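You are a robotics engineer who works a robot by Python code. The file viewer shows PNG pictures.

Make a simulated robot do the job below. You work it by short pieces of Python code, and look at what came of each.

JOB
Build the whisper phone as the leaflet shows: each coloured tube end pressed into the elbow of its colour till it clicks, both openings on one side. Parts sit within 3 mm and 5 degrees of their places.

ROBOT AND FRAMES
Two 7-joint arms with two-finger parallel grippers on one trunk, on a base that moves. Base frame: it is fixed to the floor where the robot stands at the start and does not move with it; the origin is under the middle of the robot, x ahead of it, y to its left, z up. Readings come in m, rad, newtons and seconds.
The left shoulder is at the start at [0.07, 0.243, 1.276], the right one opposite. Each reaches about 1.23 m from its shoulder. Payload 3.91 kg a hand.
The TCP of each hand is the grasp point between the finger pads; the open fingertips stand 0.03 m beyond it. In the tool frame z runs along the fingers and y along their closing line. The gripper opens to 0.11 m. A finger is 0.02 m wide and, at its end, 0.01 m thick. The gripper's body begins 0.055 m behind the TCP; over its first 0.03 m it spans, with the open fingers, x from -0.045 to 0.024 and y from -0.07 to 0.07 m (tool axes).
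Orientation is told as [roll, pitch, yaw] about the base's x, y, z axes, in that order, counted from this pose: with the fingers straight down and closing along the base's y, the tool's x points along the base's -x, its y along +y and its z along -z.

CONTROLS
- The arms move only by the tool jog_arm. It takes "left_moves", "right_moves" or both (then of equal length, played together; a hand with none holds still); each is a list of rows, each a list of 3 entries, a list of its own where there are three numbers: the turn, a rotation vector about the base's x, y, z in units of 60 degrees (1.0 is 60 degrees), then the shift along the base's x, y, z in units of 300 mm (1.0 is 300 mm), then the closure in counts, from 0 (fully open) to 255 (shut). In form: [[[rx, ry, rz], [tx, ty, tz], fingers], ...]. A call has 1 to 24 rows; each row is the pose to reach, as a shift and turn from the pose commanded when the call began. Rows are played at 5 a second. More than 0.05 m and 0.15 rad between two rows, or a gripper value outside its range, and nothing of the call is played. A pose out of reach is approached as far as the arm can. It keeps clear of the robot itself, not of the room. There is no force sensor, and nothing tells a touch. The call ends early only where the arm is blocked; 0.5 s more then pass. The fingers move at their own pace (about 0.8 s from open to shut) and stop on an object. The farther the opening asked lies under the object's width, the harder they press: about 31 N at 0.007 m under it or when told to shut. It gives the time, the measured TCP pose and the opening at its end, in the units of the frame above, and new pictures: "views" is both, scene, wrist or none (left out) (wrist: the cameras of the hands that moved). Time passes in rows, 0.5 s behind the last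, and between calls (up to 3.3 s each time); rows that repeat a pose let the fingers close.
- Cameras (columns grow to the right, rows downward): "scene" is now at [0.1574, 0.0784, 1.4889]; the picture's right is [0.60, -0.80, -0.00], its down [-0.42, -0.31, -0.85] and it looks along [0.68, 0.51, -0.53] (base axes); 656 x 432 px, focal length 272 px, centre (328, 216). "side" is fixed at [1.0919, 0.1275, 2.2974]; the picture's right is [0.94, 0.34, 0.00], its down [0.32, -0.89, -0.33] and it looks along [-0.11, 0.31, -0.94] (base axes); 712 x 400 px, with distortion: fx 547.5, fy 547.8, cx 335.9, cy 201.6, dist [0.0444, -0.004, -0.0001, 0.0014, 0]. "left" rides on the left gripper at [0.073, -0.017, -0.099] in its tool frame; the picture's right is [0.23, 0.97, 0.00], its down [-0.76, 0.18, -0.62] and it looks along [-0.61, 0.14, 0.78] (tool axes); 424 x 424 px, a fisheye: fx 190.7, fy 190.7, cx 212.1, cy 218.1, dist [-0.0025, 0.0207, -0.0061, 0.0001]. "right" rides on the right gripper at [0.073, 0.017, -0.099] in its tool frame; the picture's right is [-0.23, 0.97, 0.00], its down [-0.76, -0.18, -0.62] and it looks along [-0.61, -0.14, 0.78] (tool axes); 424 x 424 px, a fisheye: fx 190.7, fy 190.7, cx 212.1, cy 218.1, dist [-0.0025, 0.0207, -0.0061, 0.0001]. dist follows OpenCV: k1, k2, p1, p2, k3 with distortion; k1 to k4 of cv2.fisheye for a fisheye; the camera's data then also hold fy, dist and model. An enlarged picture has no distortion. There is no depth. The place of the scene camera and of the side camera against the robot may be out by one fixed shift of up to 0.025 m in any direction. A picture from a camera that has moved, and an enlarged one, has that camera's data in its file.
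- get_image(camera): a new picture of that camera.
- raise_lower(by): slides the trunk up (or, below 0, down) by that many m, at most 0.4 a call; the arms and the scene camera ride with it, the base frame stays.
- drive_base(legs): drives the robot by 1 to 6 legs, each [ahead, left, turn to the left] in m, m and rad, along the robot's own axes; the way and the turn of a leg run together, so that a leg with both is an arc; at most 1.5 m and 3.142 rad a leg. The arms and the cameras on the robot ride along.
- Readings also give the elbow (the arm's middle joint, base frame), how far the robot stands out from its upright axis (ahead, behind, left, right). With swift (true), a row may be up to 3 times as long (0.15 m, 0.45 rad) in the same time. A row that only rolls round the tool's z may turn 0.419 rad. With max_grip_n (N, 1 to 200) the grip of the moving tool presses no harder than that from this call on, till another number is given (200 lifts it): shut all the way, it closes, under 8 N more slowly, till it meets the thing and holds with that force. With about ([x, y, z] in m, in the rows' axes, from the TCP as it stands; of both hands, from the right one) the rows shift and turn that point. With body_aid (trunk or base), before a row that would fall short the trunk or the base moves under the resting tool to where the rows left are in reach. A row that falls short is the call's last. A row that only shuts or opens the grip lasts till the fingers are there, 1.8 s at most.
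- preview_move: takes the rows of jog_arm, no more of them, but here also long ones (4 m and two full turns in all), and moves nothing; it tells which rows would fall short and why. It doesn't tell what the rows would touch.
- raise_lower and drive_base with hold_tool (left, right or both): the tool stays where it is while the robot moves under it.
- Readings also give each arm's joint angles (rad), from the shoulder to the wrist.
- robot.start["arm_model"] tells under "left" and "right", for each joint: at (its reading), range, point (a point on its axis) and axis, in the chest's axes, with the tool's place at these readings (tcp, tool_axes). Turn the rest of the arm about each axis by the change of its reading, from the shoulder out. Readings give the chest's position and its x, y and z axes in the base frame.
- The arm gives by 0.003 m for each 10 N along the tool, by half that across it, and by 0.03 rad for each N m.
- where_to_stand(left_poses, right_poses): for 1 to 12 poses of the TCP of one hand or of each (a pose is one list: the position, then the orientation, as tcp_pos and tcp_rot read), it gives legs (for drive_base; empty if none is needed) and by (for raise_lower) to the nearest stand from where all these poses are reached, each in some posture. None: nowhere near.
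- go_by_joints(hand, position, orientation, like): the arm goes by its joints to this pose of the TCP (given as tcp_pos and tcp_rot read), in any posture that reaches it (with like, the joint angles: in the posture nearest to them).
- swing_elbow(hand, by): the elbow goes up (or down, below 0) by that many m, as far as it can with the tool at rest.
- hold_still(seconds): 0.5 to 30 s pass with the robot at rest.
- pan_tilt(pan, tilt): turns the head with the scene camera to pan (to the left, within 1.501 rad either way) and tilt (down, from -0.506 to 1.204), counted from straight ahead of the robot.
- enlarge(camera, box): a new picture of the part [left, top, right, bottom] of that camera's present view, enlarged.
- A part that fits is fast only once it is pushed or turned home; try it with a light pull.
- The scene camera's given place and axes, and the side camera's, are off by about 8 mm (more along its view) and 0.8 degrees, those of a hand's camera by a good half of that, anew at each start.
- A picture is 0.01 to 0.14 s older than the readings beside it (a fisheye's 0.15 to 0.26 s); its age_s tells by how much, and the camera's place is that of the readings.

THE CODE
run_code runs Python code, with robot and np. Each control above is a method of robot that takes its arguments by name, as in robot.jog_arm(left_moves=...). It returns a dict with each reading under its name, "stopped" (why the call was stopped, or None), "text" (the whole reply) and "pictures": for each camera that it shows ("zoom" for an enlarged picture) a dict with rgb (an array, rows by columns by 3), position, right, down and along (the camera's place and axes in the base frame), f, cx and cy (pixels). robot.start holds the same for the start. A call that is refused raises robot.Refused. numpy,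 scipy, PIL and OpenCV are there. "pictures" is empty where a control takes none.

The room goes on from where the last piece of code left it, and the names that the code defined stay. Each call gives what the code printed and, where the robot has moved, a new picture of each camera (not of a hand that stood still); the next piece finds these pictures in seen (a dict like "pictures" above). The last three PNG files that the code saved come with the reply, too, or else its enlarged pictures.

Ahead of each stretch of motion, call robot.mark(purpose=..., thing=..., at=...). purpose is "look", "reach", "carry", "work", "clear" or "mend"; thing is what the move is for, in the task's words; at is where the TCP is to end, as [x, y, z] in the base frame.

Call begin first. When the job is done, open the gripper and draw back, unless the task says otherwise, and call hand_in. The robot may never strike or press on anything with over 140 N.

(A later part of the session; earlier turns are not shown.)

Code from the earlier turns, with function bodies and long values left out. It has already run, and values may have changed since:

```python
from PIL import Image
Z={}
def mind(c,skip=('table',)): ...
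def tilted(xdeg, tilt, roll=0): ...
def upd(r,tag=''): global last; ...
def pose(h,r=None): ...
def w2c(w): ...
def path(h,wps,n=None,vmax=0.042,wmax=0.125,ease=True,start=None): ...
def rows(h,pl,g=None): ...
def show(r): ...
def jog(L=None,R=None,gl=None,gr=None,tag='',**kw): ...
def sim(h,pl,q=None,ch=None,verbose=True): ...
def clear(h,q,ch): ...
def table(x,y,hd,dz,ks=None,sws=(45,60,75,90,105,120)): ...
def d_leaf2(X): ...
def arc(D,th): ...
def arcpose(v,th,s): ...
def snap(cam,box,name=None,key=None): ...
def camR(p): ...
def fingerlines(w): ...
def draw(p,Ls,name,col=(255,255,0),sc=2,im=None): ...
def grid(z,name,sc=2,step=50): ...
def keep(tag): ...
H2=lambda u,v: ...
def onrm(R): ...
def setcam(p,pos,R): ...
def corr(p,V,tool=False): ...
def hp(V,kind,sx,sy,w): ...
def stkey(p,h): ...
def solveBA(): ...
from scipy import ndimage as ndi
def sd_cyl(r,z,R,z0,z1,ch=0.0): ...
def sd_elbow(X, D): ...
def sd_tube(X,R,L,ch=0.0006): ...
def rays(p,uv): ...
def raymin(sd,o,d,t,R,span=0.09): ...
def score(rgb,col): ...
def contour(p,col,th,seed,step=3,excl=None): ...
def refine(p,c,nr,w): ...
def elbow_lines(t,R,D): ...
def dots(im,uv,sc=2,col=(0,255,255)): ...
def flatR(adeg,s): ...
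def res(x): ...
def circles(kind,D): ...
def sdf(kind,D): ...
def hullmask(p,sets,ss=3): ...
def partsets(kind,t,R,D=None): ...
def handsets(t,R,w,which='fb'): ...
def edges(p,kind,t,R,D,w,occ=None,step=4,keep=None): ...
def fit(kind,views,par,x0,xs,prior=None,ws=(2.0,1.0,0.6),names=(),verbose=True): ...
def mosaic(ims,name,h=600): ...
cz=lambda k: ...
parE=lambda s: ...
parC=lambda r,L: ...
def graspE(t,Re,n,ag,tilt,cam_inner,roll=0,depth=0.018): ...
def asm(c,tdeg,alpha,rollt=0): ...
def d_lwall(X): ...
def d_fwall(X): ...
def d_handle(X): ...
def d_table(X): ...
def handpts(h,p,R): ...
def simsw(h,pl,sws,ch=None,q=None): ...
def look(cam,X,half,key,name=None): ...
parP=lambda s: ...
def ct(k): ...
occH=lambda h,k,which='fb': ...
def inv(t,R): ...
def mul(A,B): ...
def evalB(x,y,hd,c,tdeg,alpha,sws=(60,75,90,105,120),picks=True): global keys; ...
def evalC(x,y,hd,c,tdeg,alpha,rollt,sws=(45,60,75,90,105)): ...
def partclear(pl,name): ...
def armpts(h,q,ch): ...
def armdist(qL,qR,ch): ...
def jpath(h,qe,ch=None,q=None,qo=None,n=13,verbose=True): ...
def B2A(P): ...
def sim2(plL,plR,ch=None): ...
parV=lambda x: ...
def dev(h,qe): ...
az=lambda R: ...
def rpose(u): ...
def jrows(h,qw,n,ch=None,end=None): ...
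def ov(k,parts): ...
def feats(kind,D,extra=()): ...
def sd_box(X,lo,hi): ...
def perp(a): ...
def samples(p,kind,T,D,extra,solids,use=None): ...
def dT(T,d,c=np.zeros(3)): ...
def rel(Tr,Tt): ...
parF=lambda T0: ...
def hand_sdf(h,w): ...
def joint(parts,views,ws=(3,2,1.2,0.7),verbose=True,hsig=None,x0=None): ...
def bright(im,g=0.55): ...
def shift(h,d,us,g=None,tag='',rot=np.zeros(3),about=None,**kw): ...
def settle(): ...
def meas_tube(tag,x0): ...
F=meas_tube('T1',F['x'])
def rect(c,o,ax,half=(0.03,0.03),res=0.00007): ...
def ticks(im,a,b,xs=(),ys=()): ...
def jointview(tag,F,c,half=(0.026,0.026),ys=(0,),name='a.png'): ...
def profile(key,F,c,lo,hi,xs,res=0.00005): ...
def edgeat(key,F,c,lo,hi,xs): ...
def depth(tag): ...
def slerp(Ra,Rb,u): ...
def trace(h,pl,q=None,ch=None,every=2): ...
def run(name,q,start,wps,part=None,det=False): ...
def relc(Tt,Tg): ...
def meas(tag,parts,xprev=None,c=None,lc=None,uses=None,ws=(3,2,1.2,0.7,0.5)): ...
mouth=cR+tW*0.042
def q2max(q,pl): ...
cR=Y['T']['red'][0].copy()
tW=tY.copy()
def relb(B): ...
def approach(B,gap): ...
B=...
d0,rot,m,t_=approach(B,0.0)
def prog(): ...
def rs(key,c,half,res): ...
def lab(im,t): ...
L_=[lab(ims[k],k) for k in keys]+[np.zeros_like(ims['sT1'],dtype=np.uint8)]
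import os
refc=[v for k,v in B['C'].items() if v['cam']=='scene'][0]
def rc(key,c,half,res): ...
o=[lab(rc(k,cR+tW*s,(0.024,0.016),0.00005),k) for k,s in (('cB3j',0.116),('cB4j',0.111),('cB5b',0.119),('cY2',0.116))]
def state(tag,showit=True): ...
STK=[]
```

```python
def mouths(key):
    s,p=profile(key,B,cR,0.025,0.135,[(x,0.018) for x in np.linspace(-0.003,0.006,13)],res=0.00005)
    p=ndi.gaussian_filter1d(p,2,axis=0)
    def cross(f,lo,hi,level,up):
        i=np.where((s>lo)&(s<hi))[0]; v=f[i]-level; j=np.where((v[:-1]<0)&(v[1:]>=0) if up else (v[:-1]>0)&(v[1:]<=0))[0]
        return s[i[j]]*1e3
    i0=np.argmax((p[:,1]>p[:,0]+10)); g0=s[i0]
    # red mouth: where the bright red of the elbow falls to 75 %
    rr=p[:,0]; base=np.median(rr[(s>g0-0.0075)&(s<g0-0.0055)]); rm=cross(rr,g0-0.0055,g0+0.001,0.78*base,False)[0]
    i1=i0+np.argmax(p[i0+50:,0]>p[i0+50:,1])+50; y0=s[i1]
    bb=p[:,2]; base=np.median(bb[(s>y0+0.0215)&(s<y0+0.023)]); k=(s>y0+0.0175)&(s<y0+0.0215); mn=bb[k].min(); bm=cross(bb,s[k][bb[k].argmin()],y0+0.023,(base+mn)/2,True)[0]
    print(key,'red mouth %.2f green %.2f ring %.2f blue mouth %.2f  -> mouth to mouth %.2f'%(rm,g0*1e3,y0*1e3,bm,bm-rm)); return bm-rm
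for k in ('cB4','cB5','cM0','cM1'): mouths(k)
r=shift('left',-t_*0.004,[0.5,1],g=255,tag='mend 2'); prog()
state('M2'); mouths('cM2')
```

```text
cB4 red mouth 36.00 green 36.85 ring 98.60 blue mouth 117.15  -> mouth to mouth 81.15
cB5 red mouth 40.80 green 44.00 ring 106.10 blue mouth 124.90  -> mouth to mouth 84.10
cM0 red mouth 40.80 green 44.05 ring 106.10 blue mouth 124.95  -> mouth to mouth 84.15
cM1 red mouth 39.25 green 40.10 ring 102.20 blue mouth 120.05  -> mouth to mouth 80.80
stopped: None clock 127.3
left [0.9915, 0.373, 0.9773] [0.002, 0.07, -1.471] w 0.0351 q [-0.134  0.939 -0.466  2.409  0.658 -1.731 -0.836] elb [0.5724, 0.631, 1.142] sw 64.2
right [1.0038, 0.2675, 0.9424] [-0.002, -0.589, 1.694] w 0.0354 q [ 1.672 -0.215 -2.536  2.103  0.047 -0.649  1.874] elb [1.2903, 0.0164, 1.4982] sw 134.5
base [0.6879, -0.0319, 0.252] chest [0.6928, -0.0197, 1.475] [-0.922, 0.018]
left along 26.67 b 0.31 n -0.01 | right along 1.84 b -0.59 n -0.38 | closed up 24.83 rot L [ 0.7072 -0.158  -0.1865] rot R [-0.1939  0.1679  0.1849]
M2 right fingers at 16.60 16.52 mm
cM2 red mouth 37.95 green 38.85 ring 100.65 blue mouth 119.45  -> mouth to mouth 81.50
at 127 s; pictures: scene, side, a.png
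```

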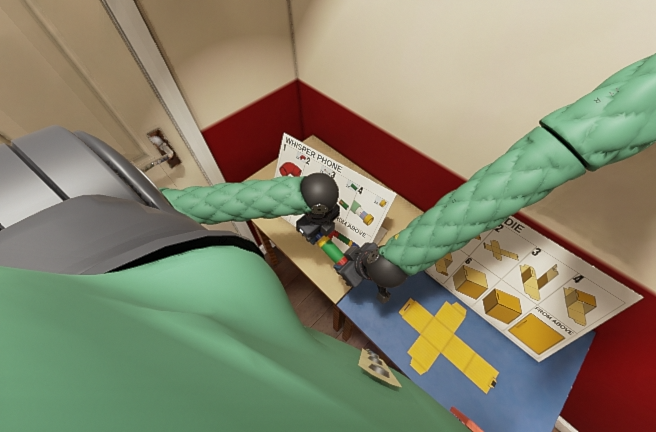

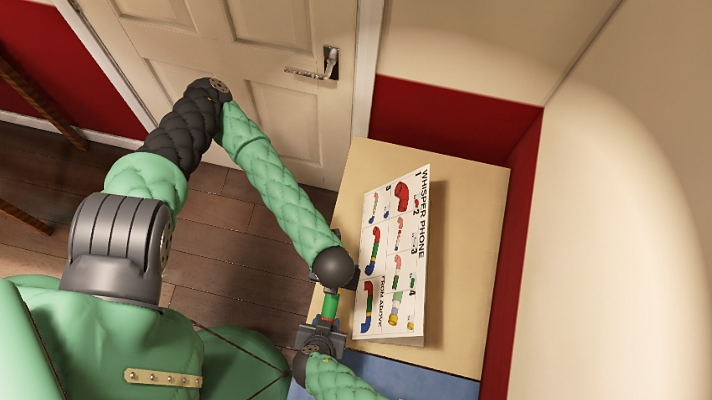

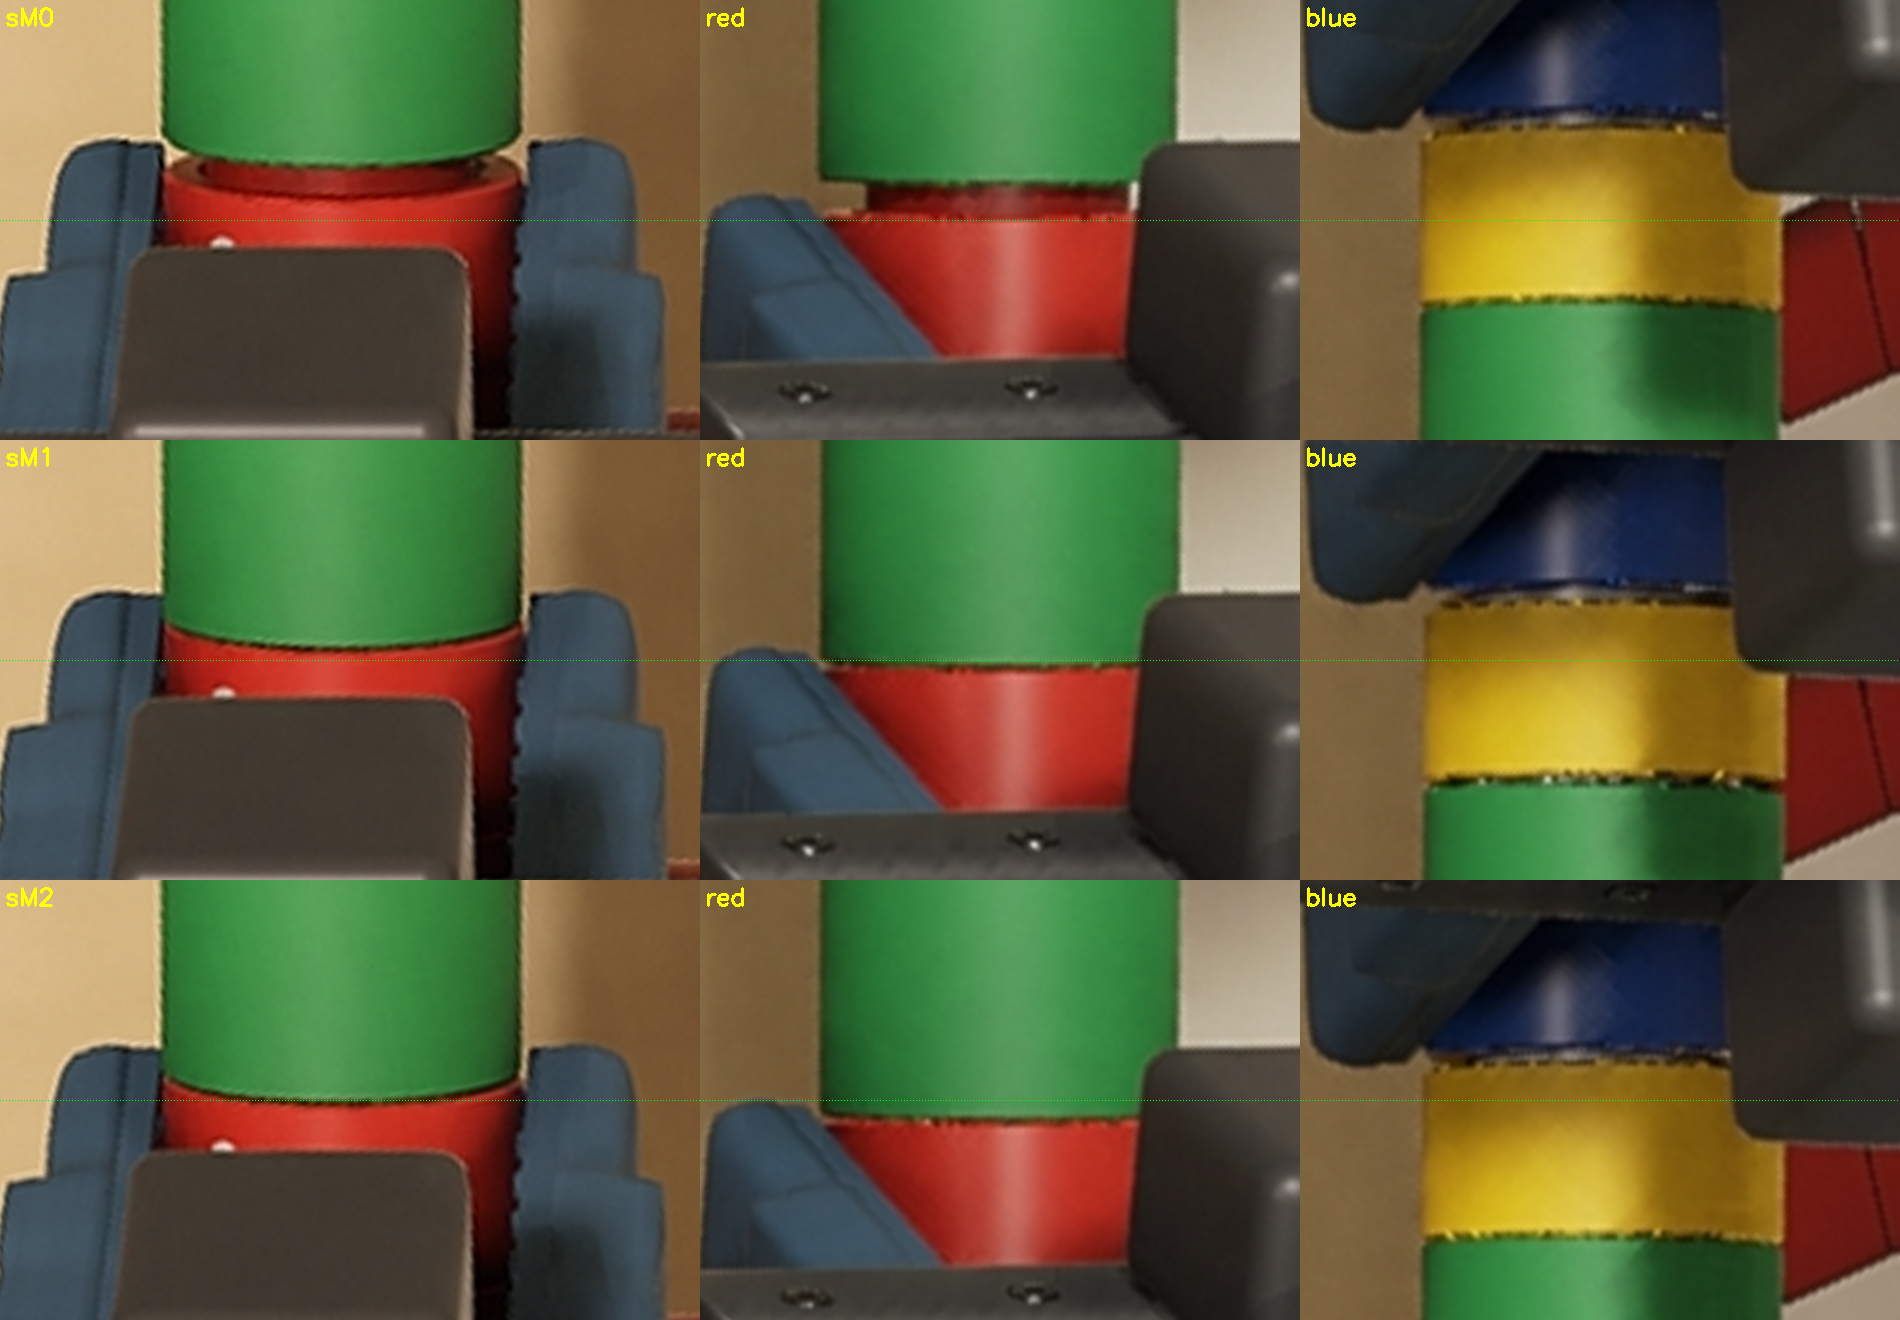

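```python
for k in ('cd1','cd2','cd3'):
    bl=edgeat(k,F,mouth,0.068,0.084,[(x,0.01335) for x in np.linspace(-0.0115,-0.009,5)]); mo=edgeat(k,F,mouth,-0.009,0.004,[(x,0.018) for x in np.linspace(-0.008,0.008,9)]); print(k,round((bl-mo)*1e3,2))
robot.mark(purpose='work',thing='light pull to check both clicks',at=(pose('left')[0]+t_*0.004).tolist())
r=shift('left',t_*0.0069,[0.35,0.65,0.87,1],g=255,tag='pull 2'); prog()
state('M3'); mouths('cM3')
```

```text
cd1 80.09
cd2 79.95
cd3 80.11
stopped: None clock 128.4
left [0.9917, 0.3771, 0.9775] [0.001, 0.063, -1.473] w 0.0351 q [-0.14   0.951 -0.454  2.407  0.674 -1.717 -0.841] elb [0.5712, 0.6377, 1.146] sw 65.2
right [1.0039, 0.2697, 0.9427] [-0.003, -0.593, 1.692] w 0.0354 q [ 1.672 -0.216 -2.532  2.101  0.047 -0.651  1.874] elb [1.2858, 0.0171, 1.4984] sw 134.3
base [0.6879, -0.0319, 0.252] chest [0.6928, -0.0197, 1.475] [-0.922, 0.018]
left along 22.74 b 0.97 n -1.00 | right along -0.33 b -0.24 n -0.73 | closed up 23.07 rot L [ 0.3022 -0.142  -0.2969] rot R [0.0396 0.1485 0.0387]
M3 right fingers at 14.05 13.97 mm
cM3 red mouth 41.10 green 43.45 ring 105.55 blue mouth 124.30  -> mouth to mouth 83.20
at 128 s; pictures: scene, left, side, a.png
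```

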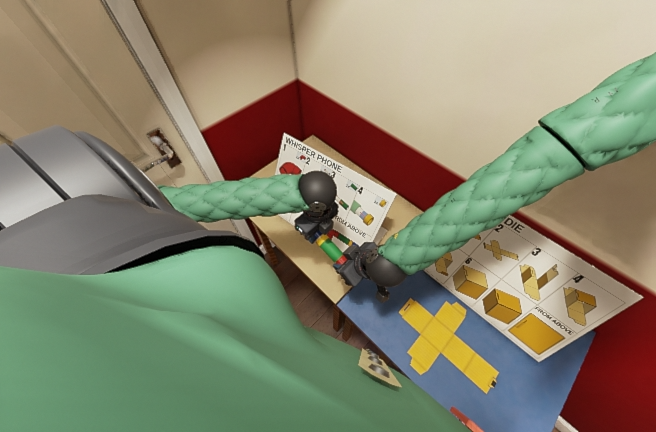

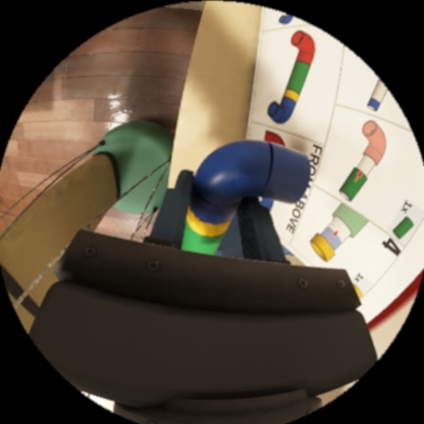

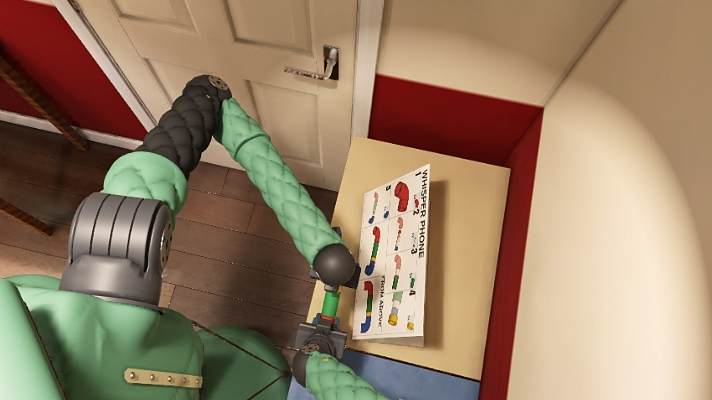

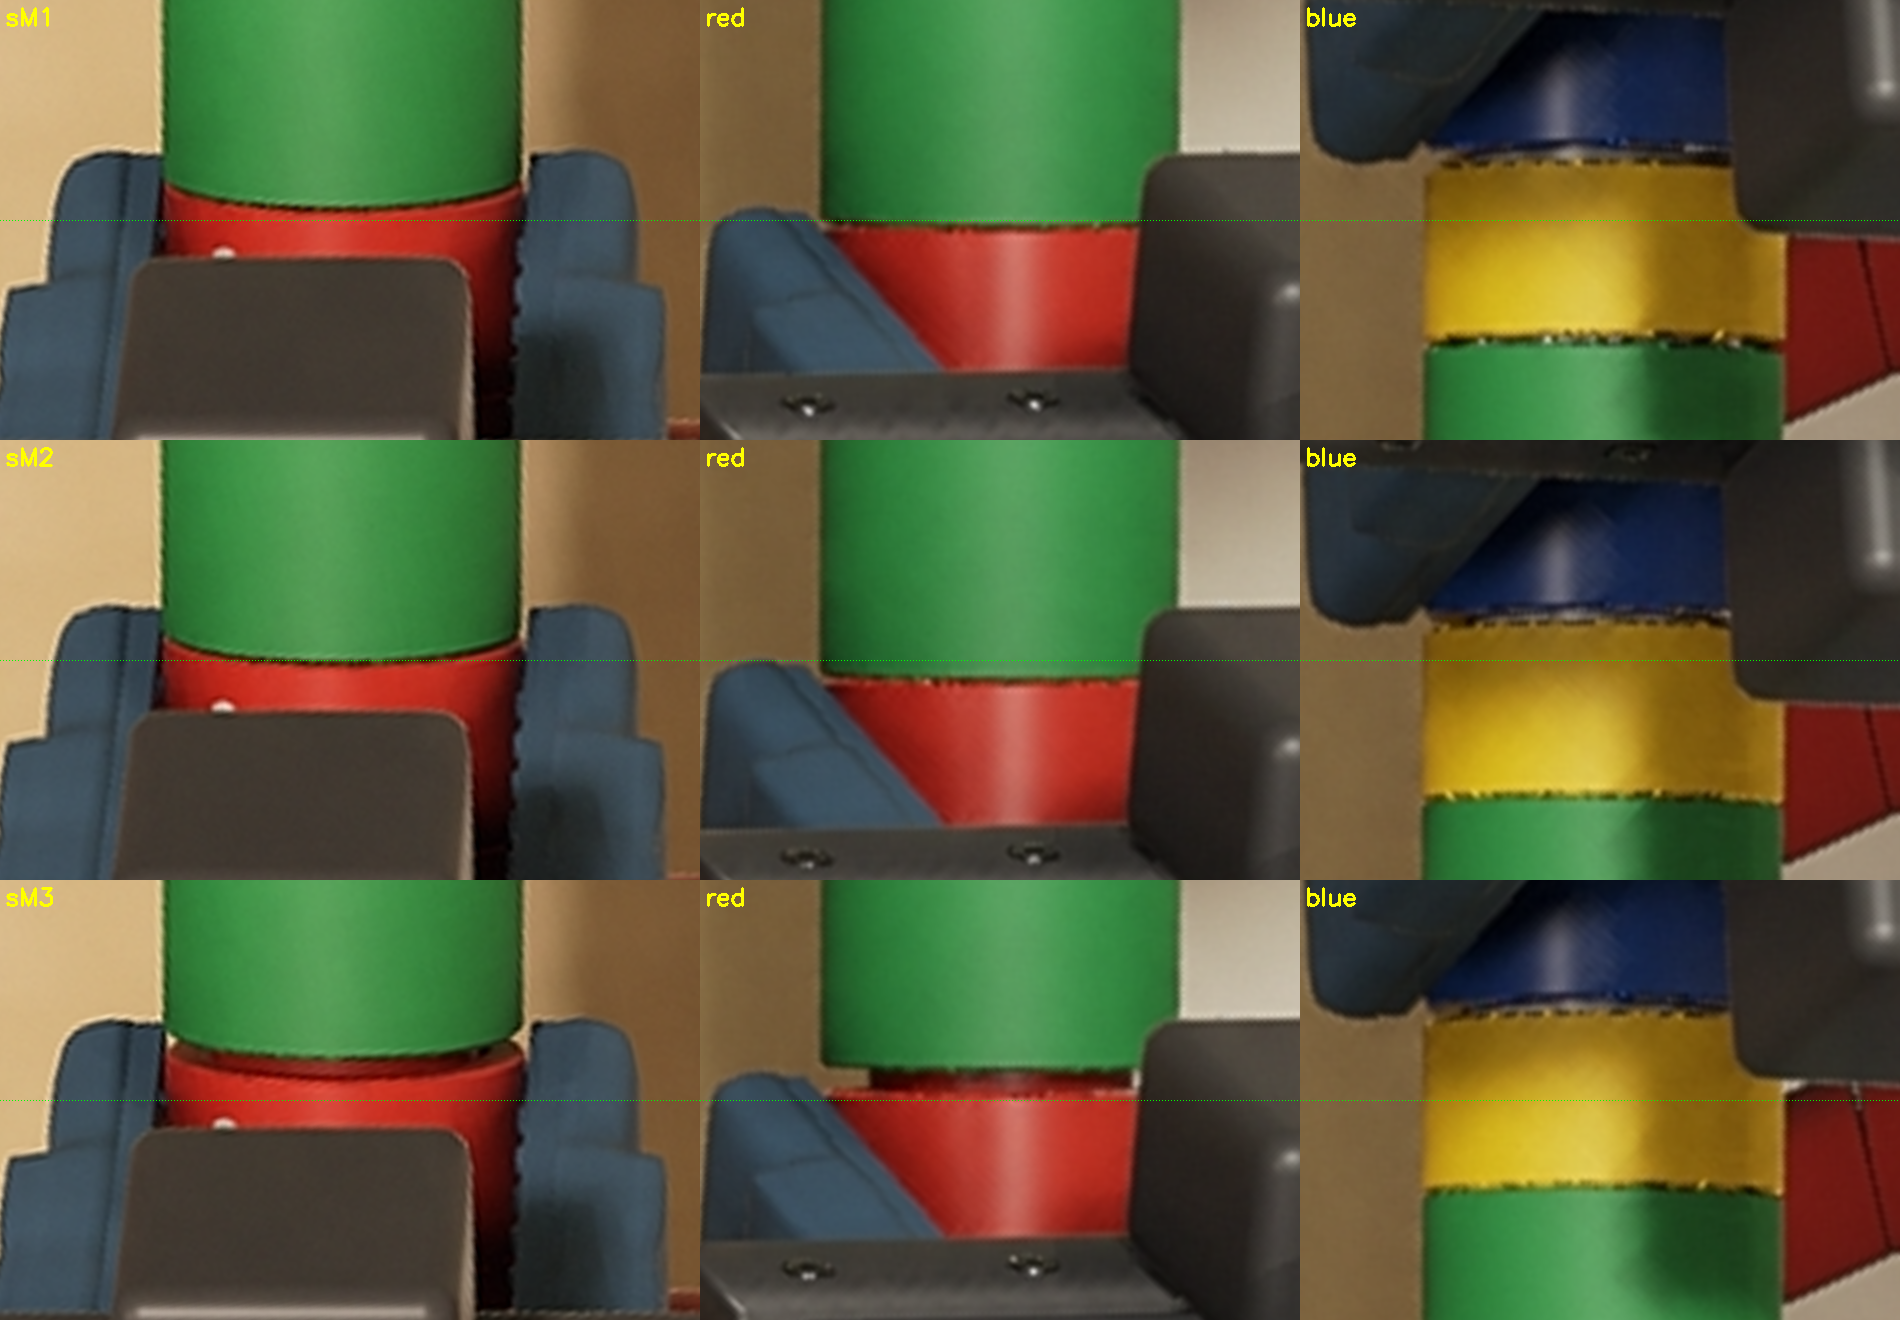

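```python
o=[];o2=[]
for k,s1,s2 in (('cB4',0.1165,0.0365),('cM0',0.124,0.042),('cM1',0.121,0.0395),('cM2',0.1187,0.0385),('cM3',0.1235,0.042)):
    f_=lambda im:np.clip((im/255.)**0.6*255,0,255)
    o.append(lab(f_(rc(k,cR+tW*s1,(0.021,0.0045),0.00003)),k)); o2.append(lab(f_(rc(k,cR+tW*s2,(0.021,0.0045),0.00003)),k))
Image.fromarray(np.vstack(o)).save('a.png');Image.fromarray(np.vstack(o2)).save('b.png')
print(Z['cM1']['rgb'].shape,Z['cM1']['f'],np.linalg.norm(refc['position']-cR), [ (k,Z[k].get('age_s')) for k in ('cM0','cM1','sM1','cM2')])
print(((refc['position']-cR)@tW))
```

```text
(432, 656, 3) 1633.2 0.7695156044896091 [('cM0', 0.037), ('cM1', 0.018), ('sM1', 0.105), ('cM2', 0.015)]
0.05969628090956928
at 128 s; pictures: a.png, b.png
```

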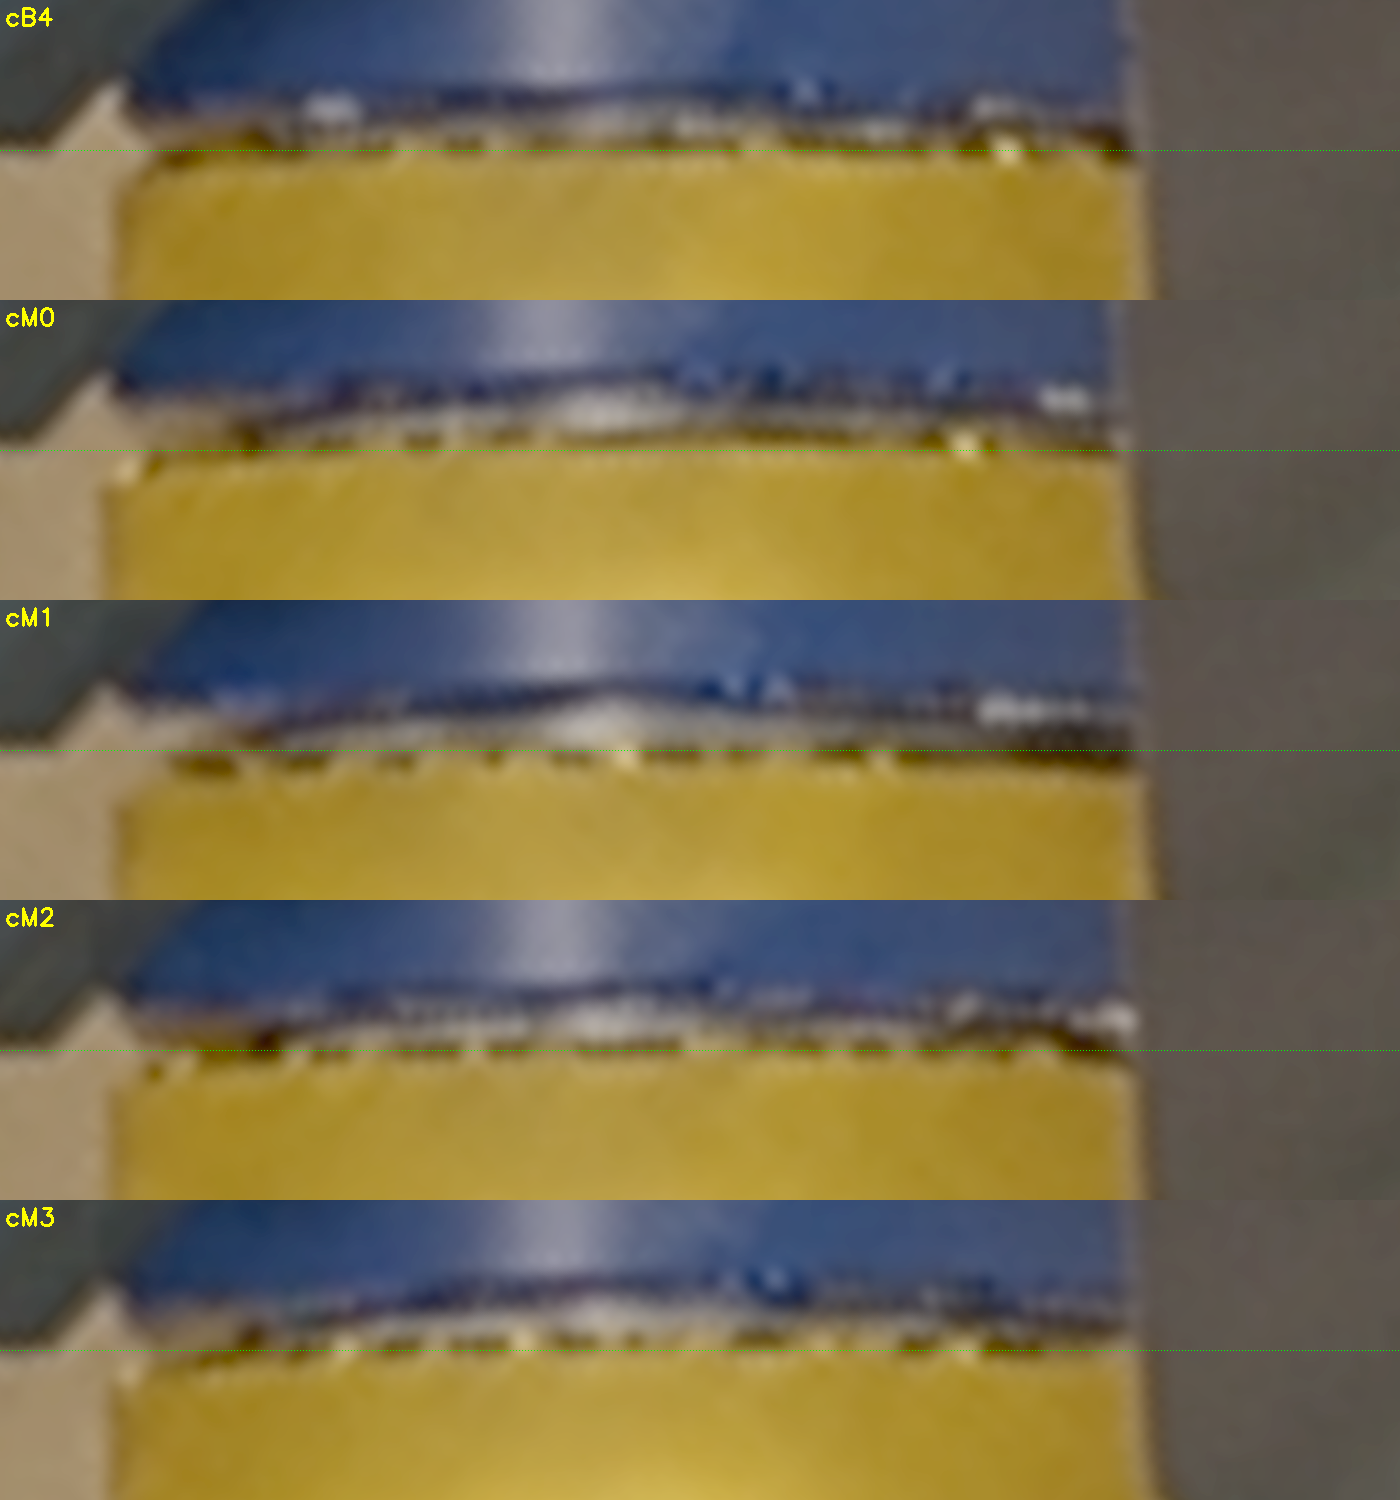

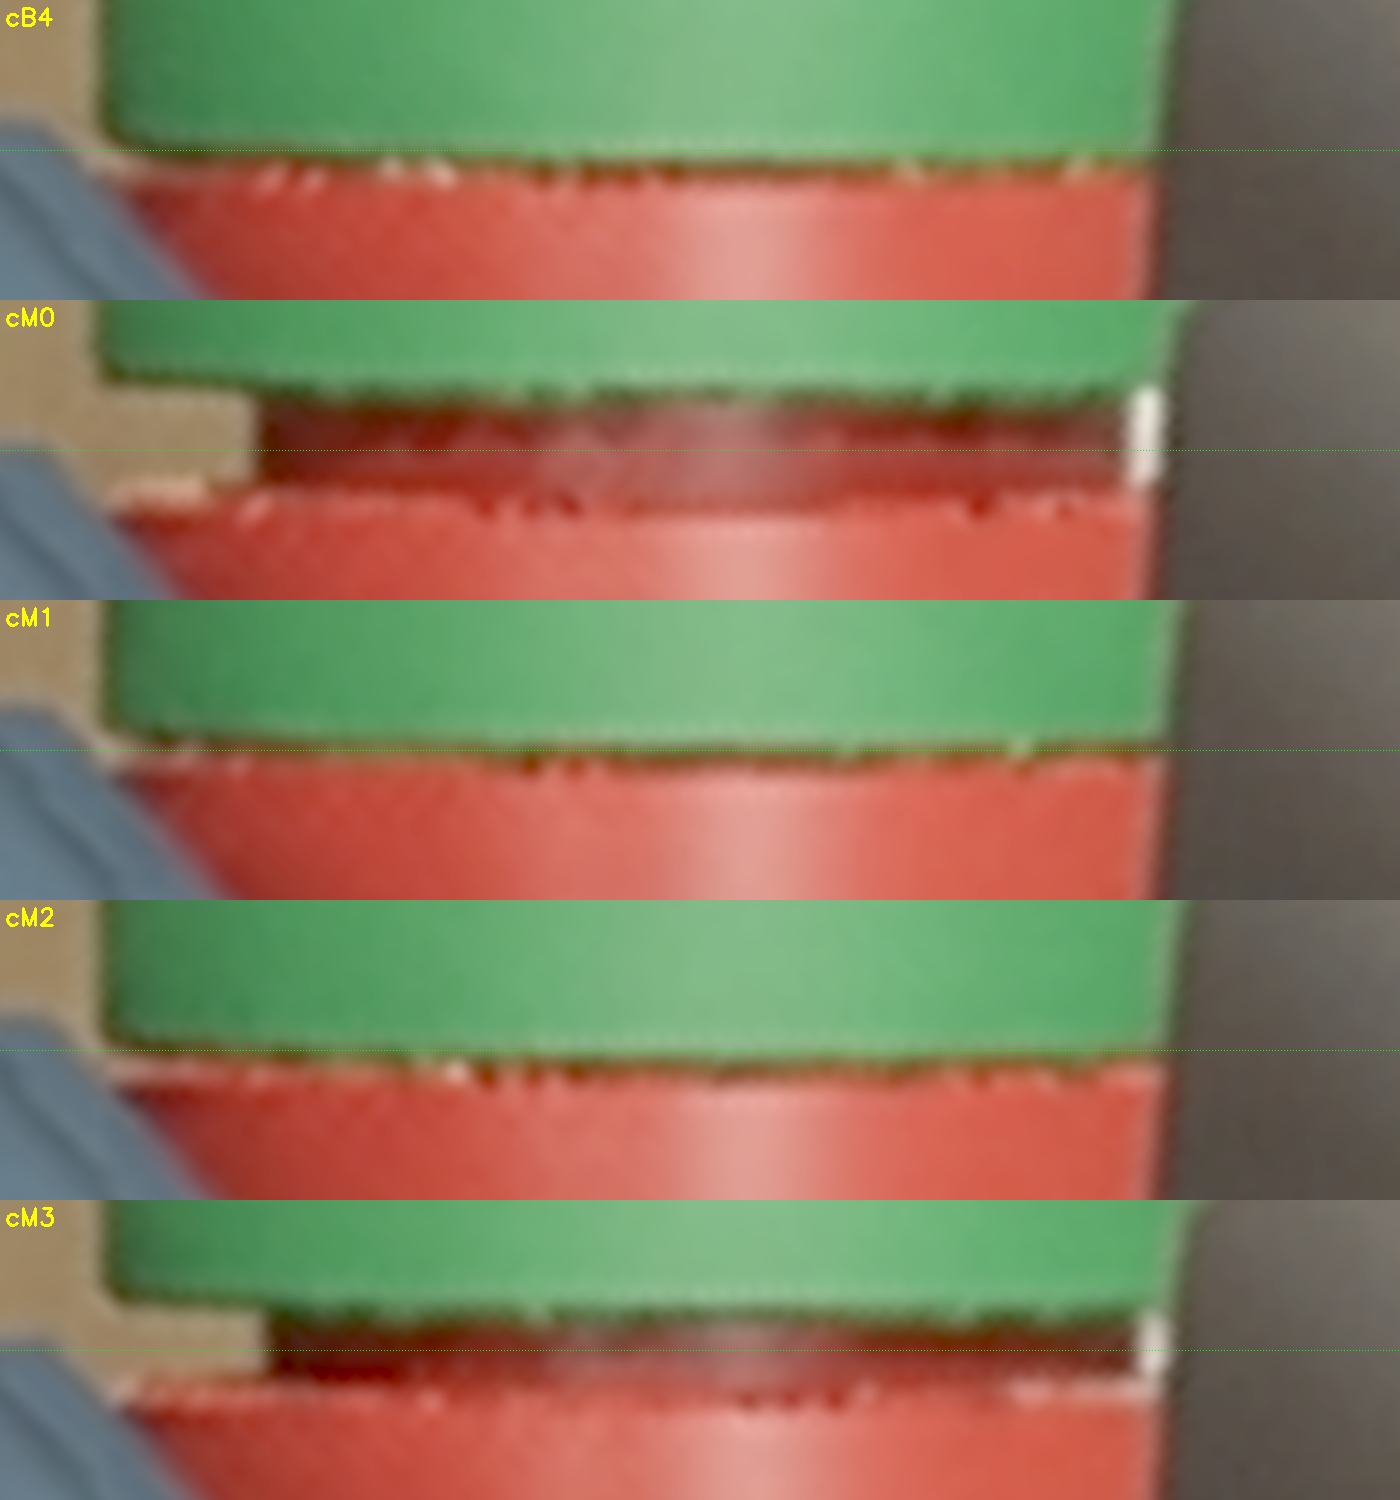

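```python
robot.mark(purpose='mend',thing='red tube end into the red elbow, till it clicks',at=(pose('left')[0]-t_*0.008).tolist())
r=shift('left',-t_*0.0144,[0.3,0.6,0.85,1],g=255,tag='mend 3'); prog()
state('M4'); mouths('cM4')
```

```text
stopped: None clock 129.5
left [0.9924, 0.37, 0.9751] [0.002, 0.072, -1.473] w 0.0351 q [-0.126  0.932 -0.478  2.407  0.649 -1.737 -0.834] elb [0.5765, 0.6308, 1.139] sw 63.7
right [1.0048, 0.2632, 0.9431] [-0.001, -0.584, 1.69] w 0.0354 q [ 1.674 -0.215 -2.539  2.107  0.051 -0.651  1.874] elb [1.2834, 0.017, 1.4976] sw 134.7
base [0.6879, -0.0319, 0.252] chest [0.6928, -0.0198, 1.475] [-0.922, 0.018]
left along 30.26 b 0.86 n -1.21 | right along 5.82 b -0.08 n 1.57 | closed up 24.45 rot L [ 0.821  -0.1472 -0.3014] rot R [-0.4837  0.1814 -0.013 ]
M4 right fingers at 20.33 20.34 mm
cM4 red mouth 34.50 green 35.30 ring 96.95 blue mouth 115.60  -> mouth to mouth 81.10
at 130 s; pictures: scene, right, left, side, a.png
```

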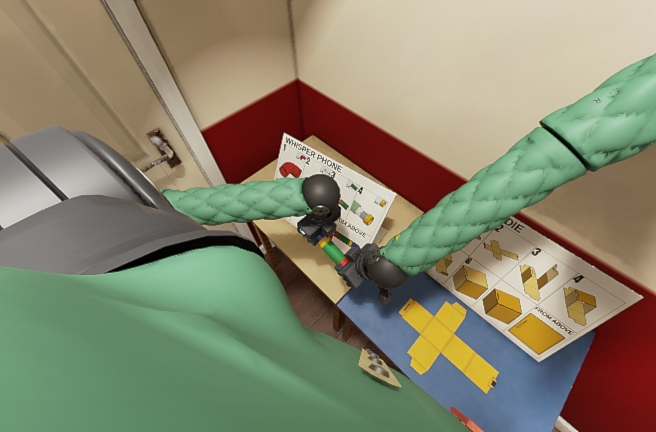

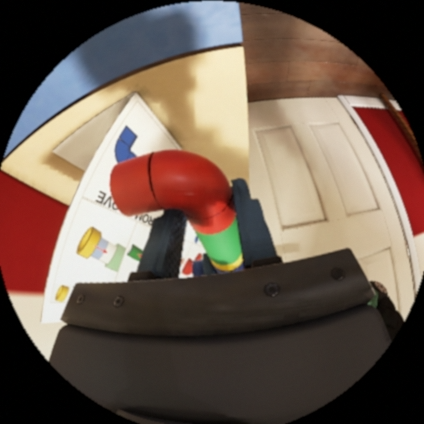

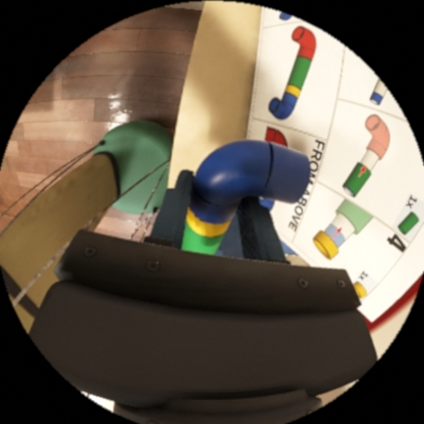

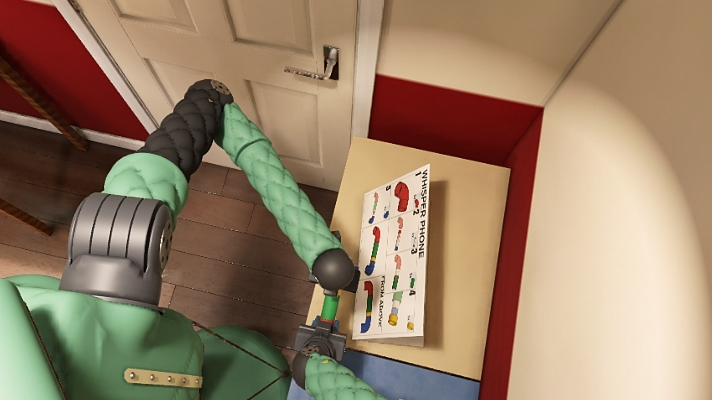

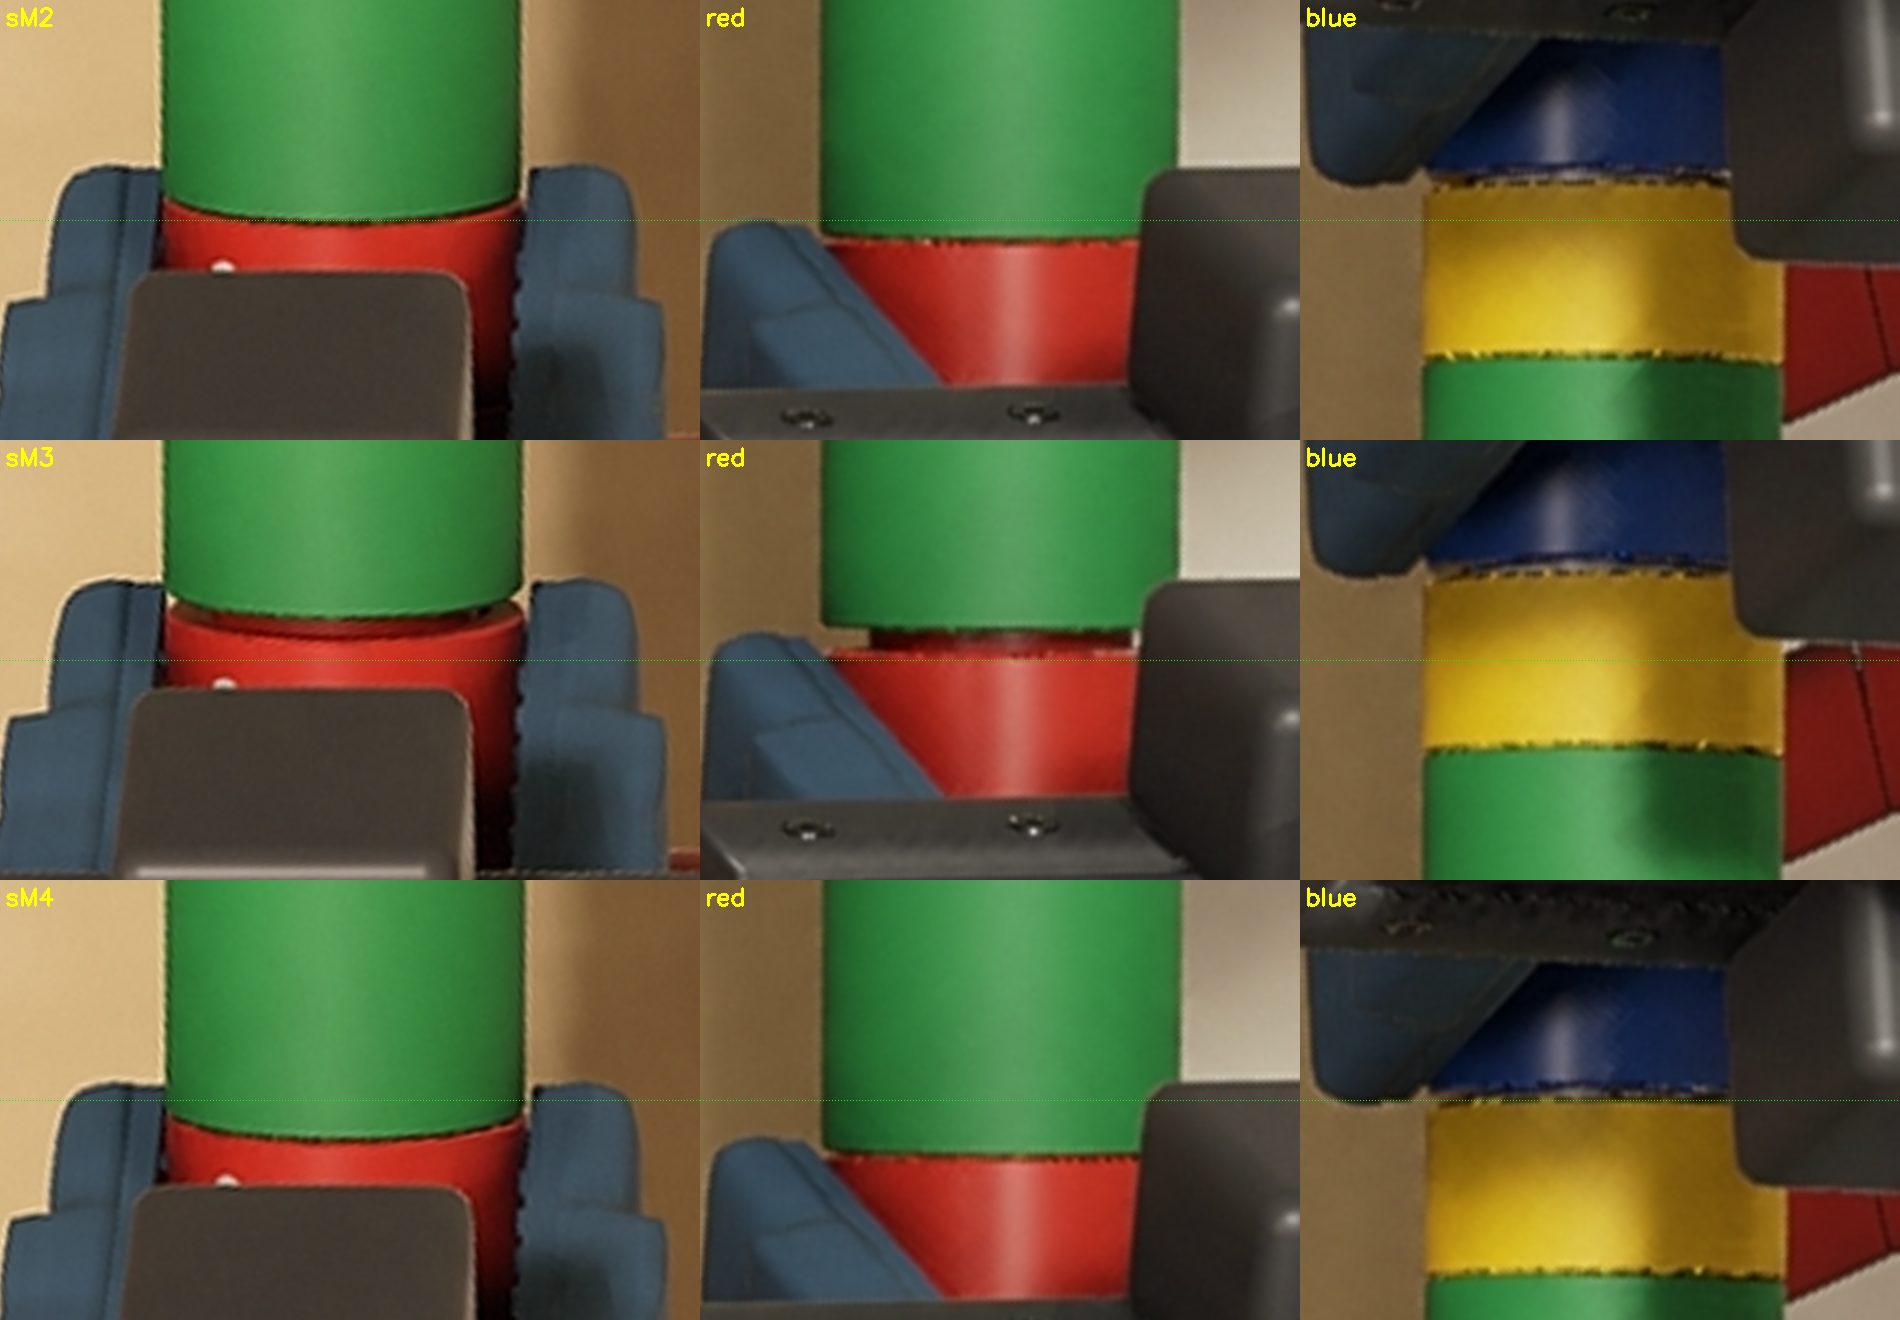

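```python
robot.mark(purpose='work',thing='light pull to check both clicks',at=(pose('left')[0]+t_*0.007).tolist())
r=shift('left',t_*0.0138,[0.28,0.55,0.75,0.88,0.96,1],g=255,tag='pull 3'); prog()
state('M5'); mouths('cM5')
```

```text
stopped: None clock 131.0
left [0.9912, 0.3771, 0.9775] [0.003, 0.063, -1.472] w 0.0351 q [-0.147  0.942 -0.45   2.407  0.665 -1.721 -0.845] elb [0.5711, 0.6333, 1.1439] sw 64.6
right [1.0036, 0.2692, 0.9437] [-0.002, -0.596, 1.693] w 0.0354 q [ 1.67  -0.216 -2.534  2.1    0.045 -0.651  1.874] elb [1.2842, 0.0218, 1.499] sw 134.3
base [0.6879, -0.0319, 0.252] chest [0.6926, -0.0204, 1.4764] [-0.922, 0.018]
left along 22.68 b 0.47 n -1.02 | right along -0.18 b -0.60 n 0.36 | closed up 22.87 rot L [ 0.3138 -0.2557 -0.2465] rot R [0.2043 0.2164 0.1283]
M5 right fingers at 14.08 14.01 mm
cM5 red mouth 40.50 green 42.40 ring 104.40 blue mouth 122.95  -> mouth to mouth 82.45
at 131 s; pictures: scene, right, left, side, a.png
```

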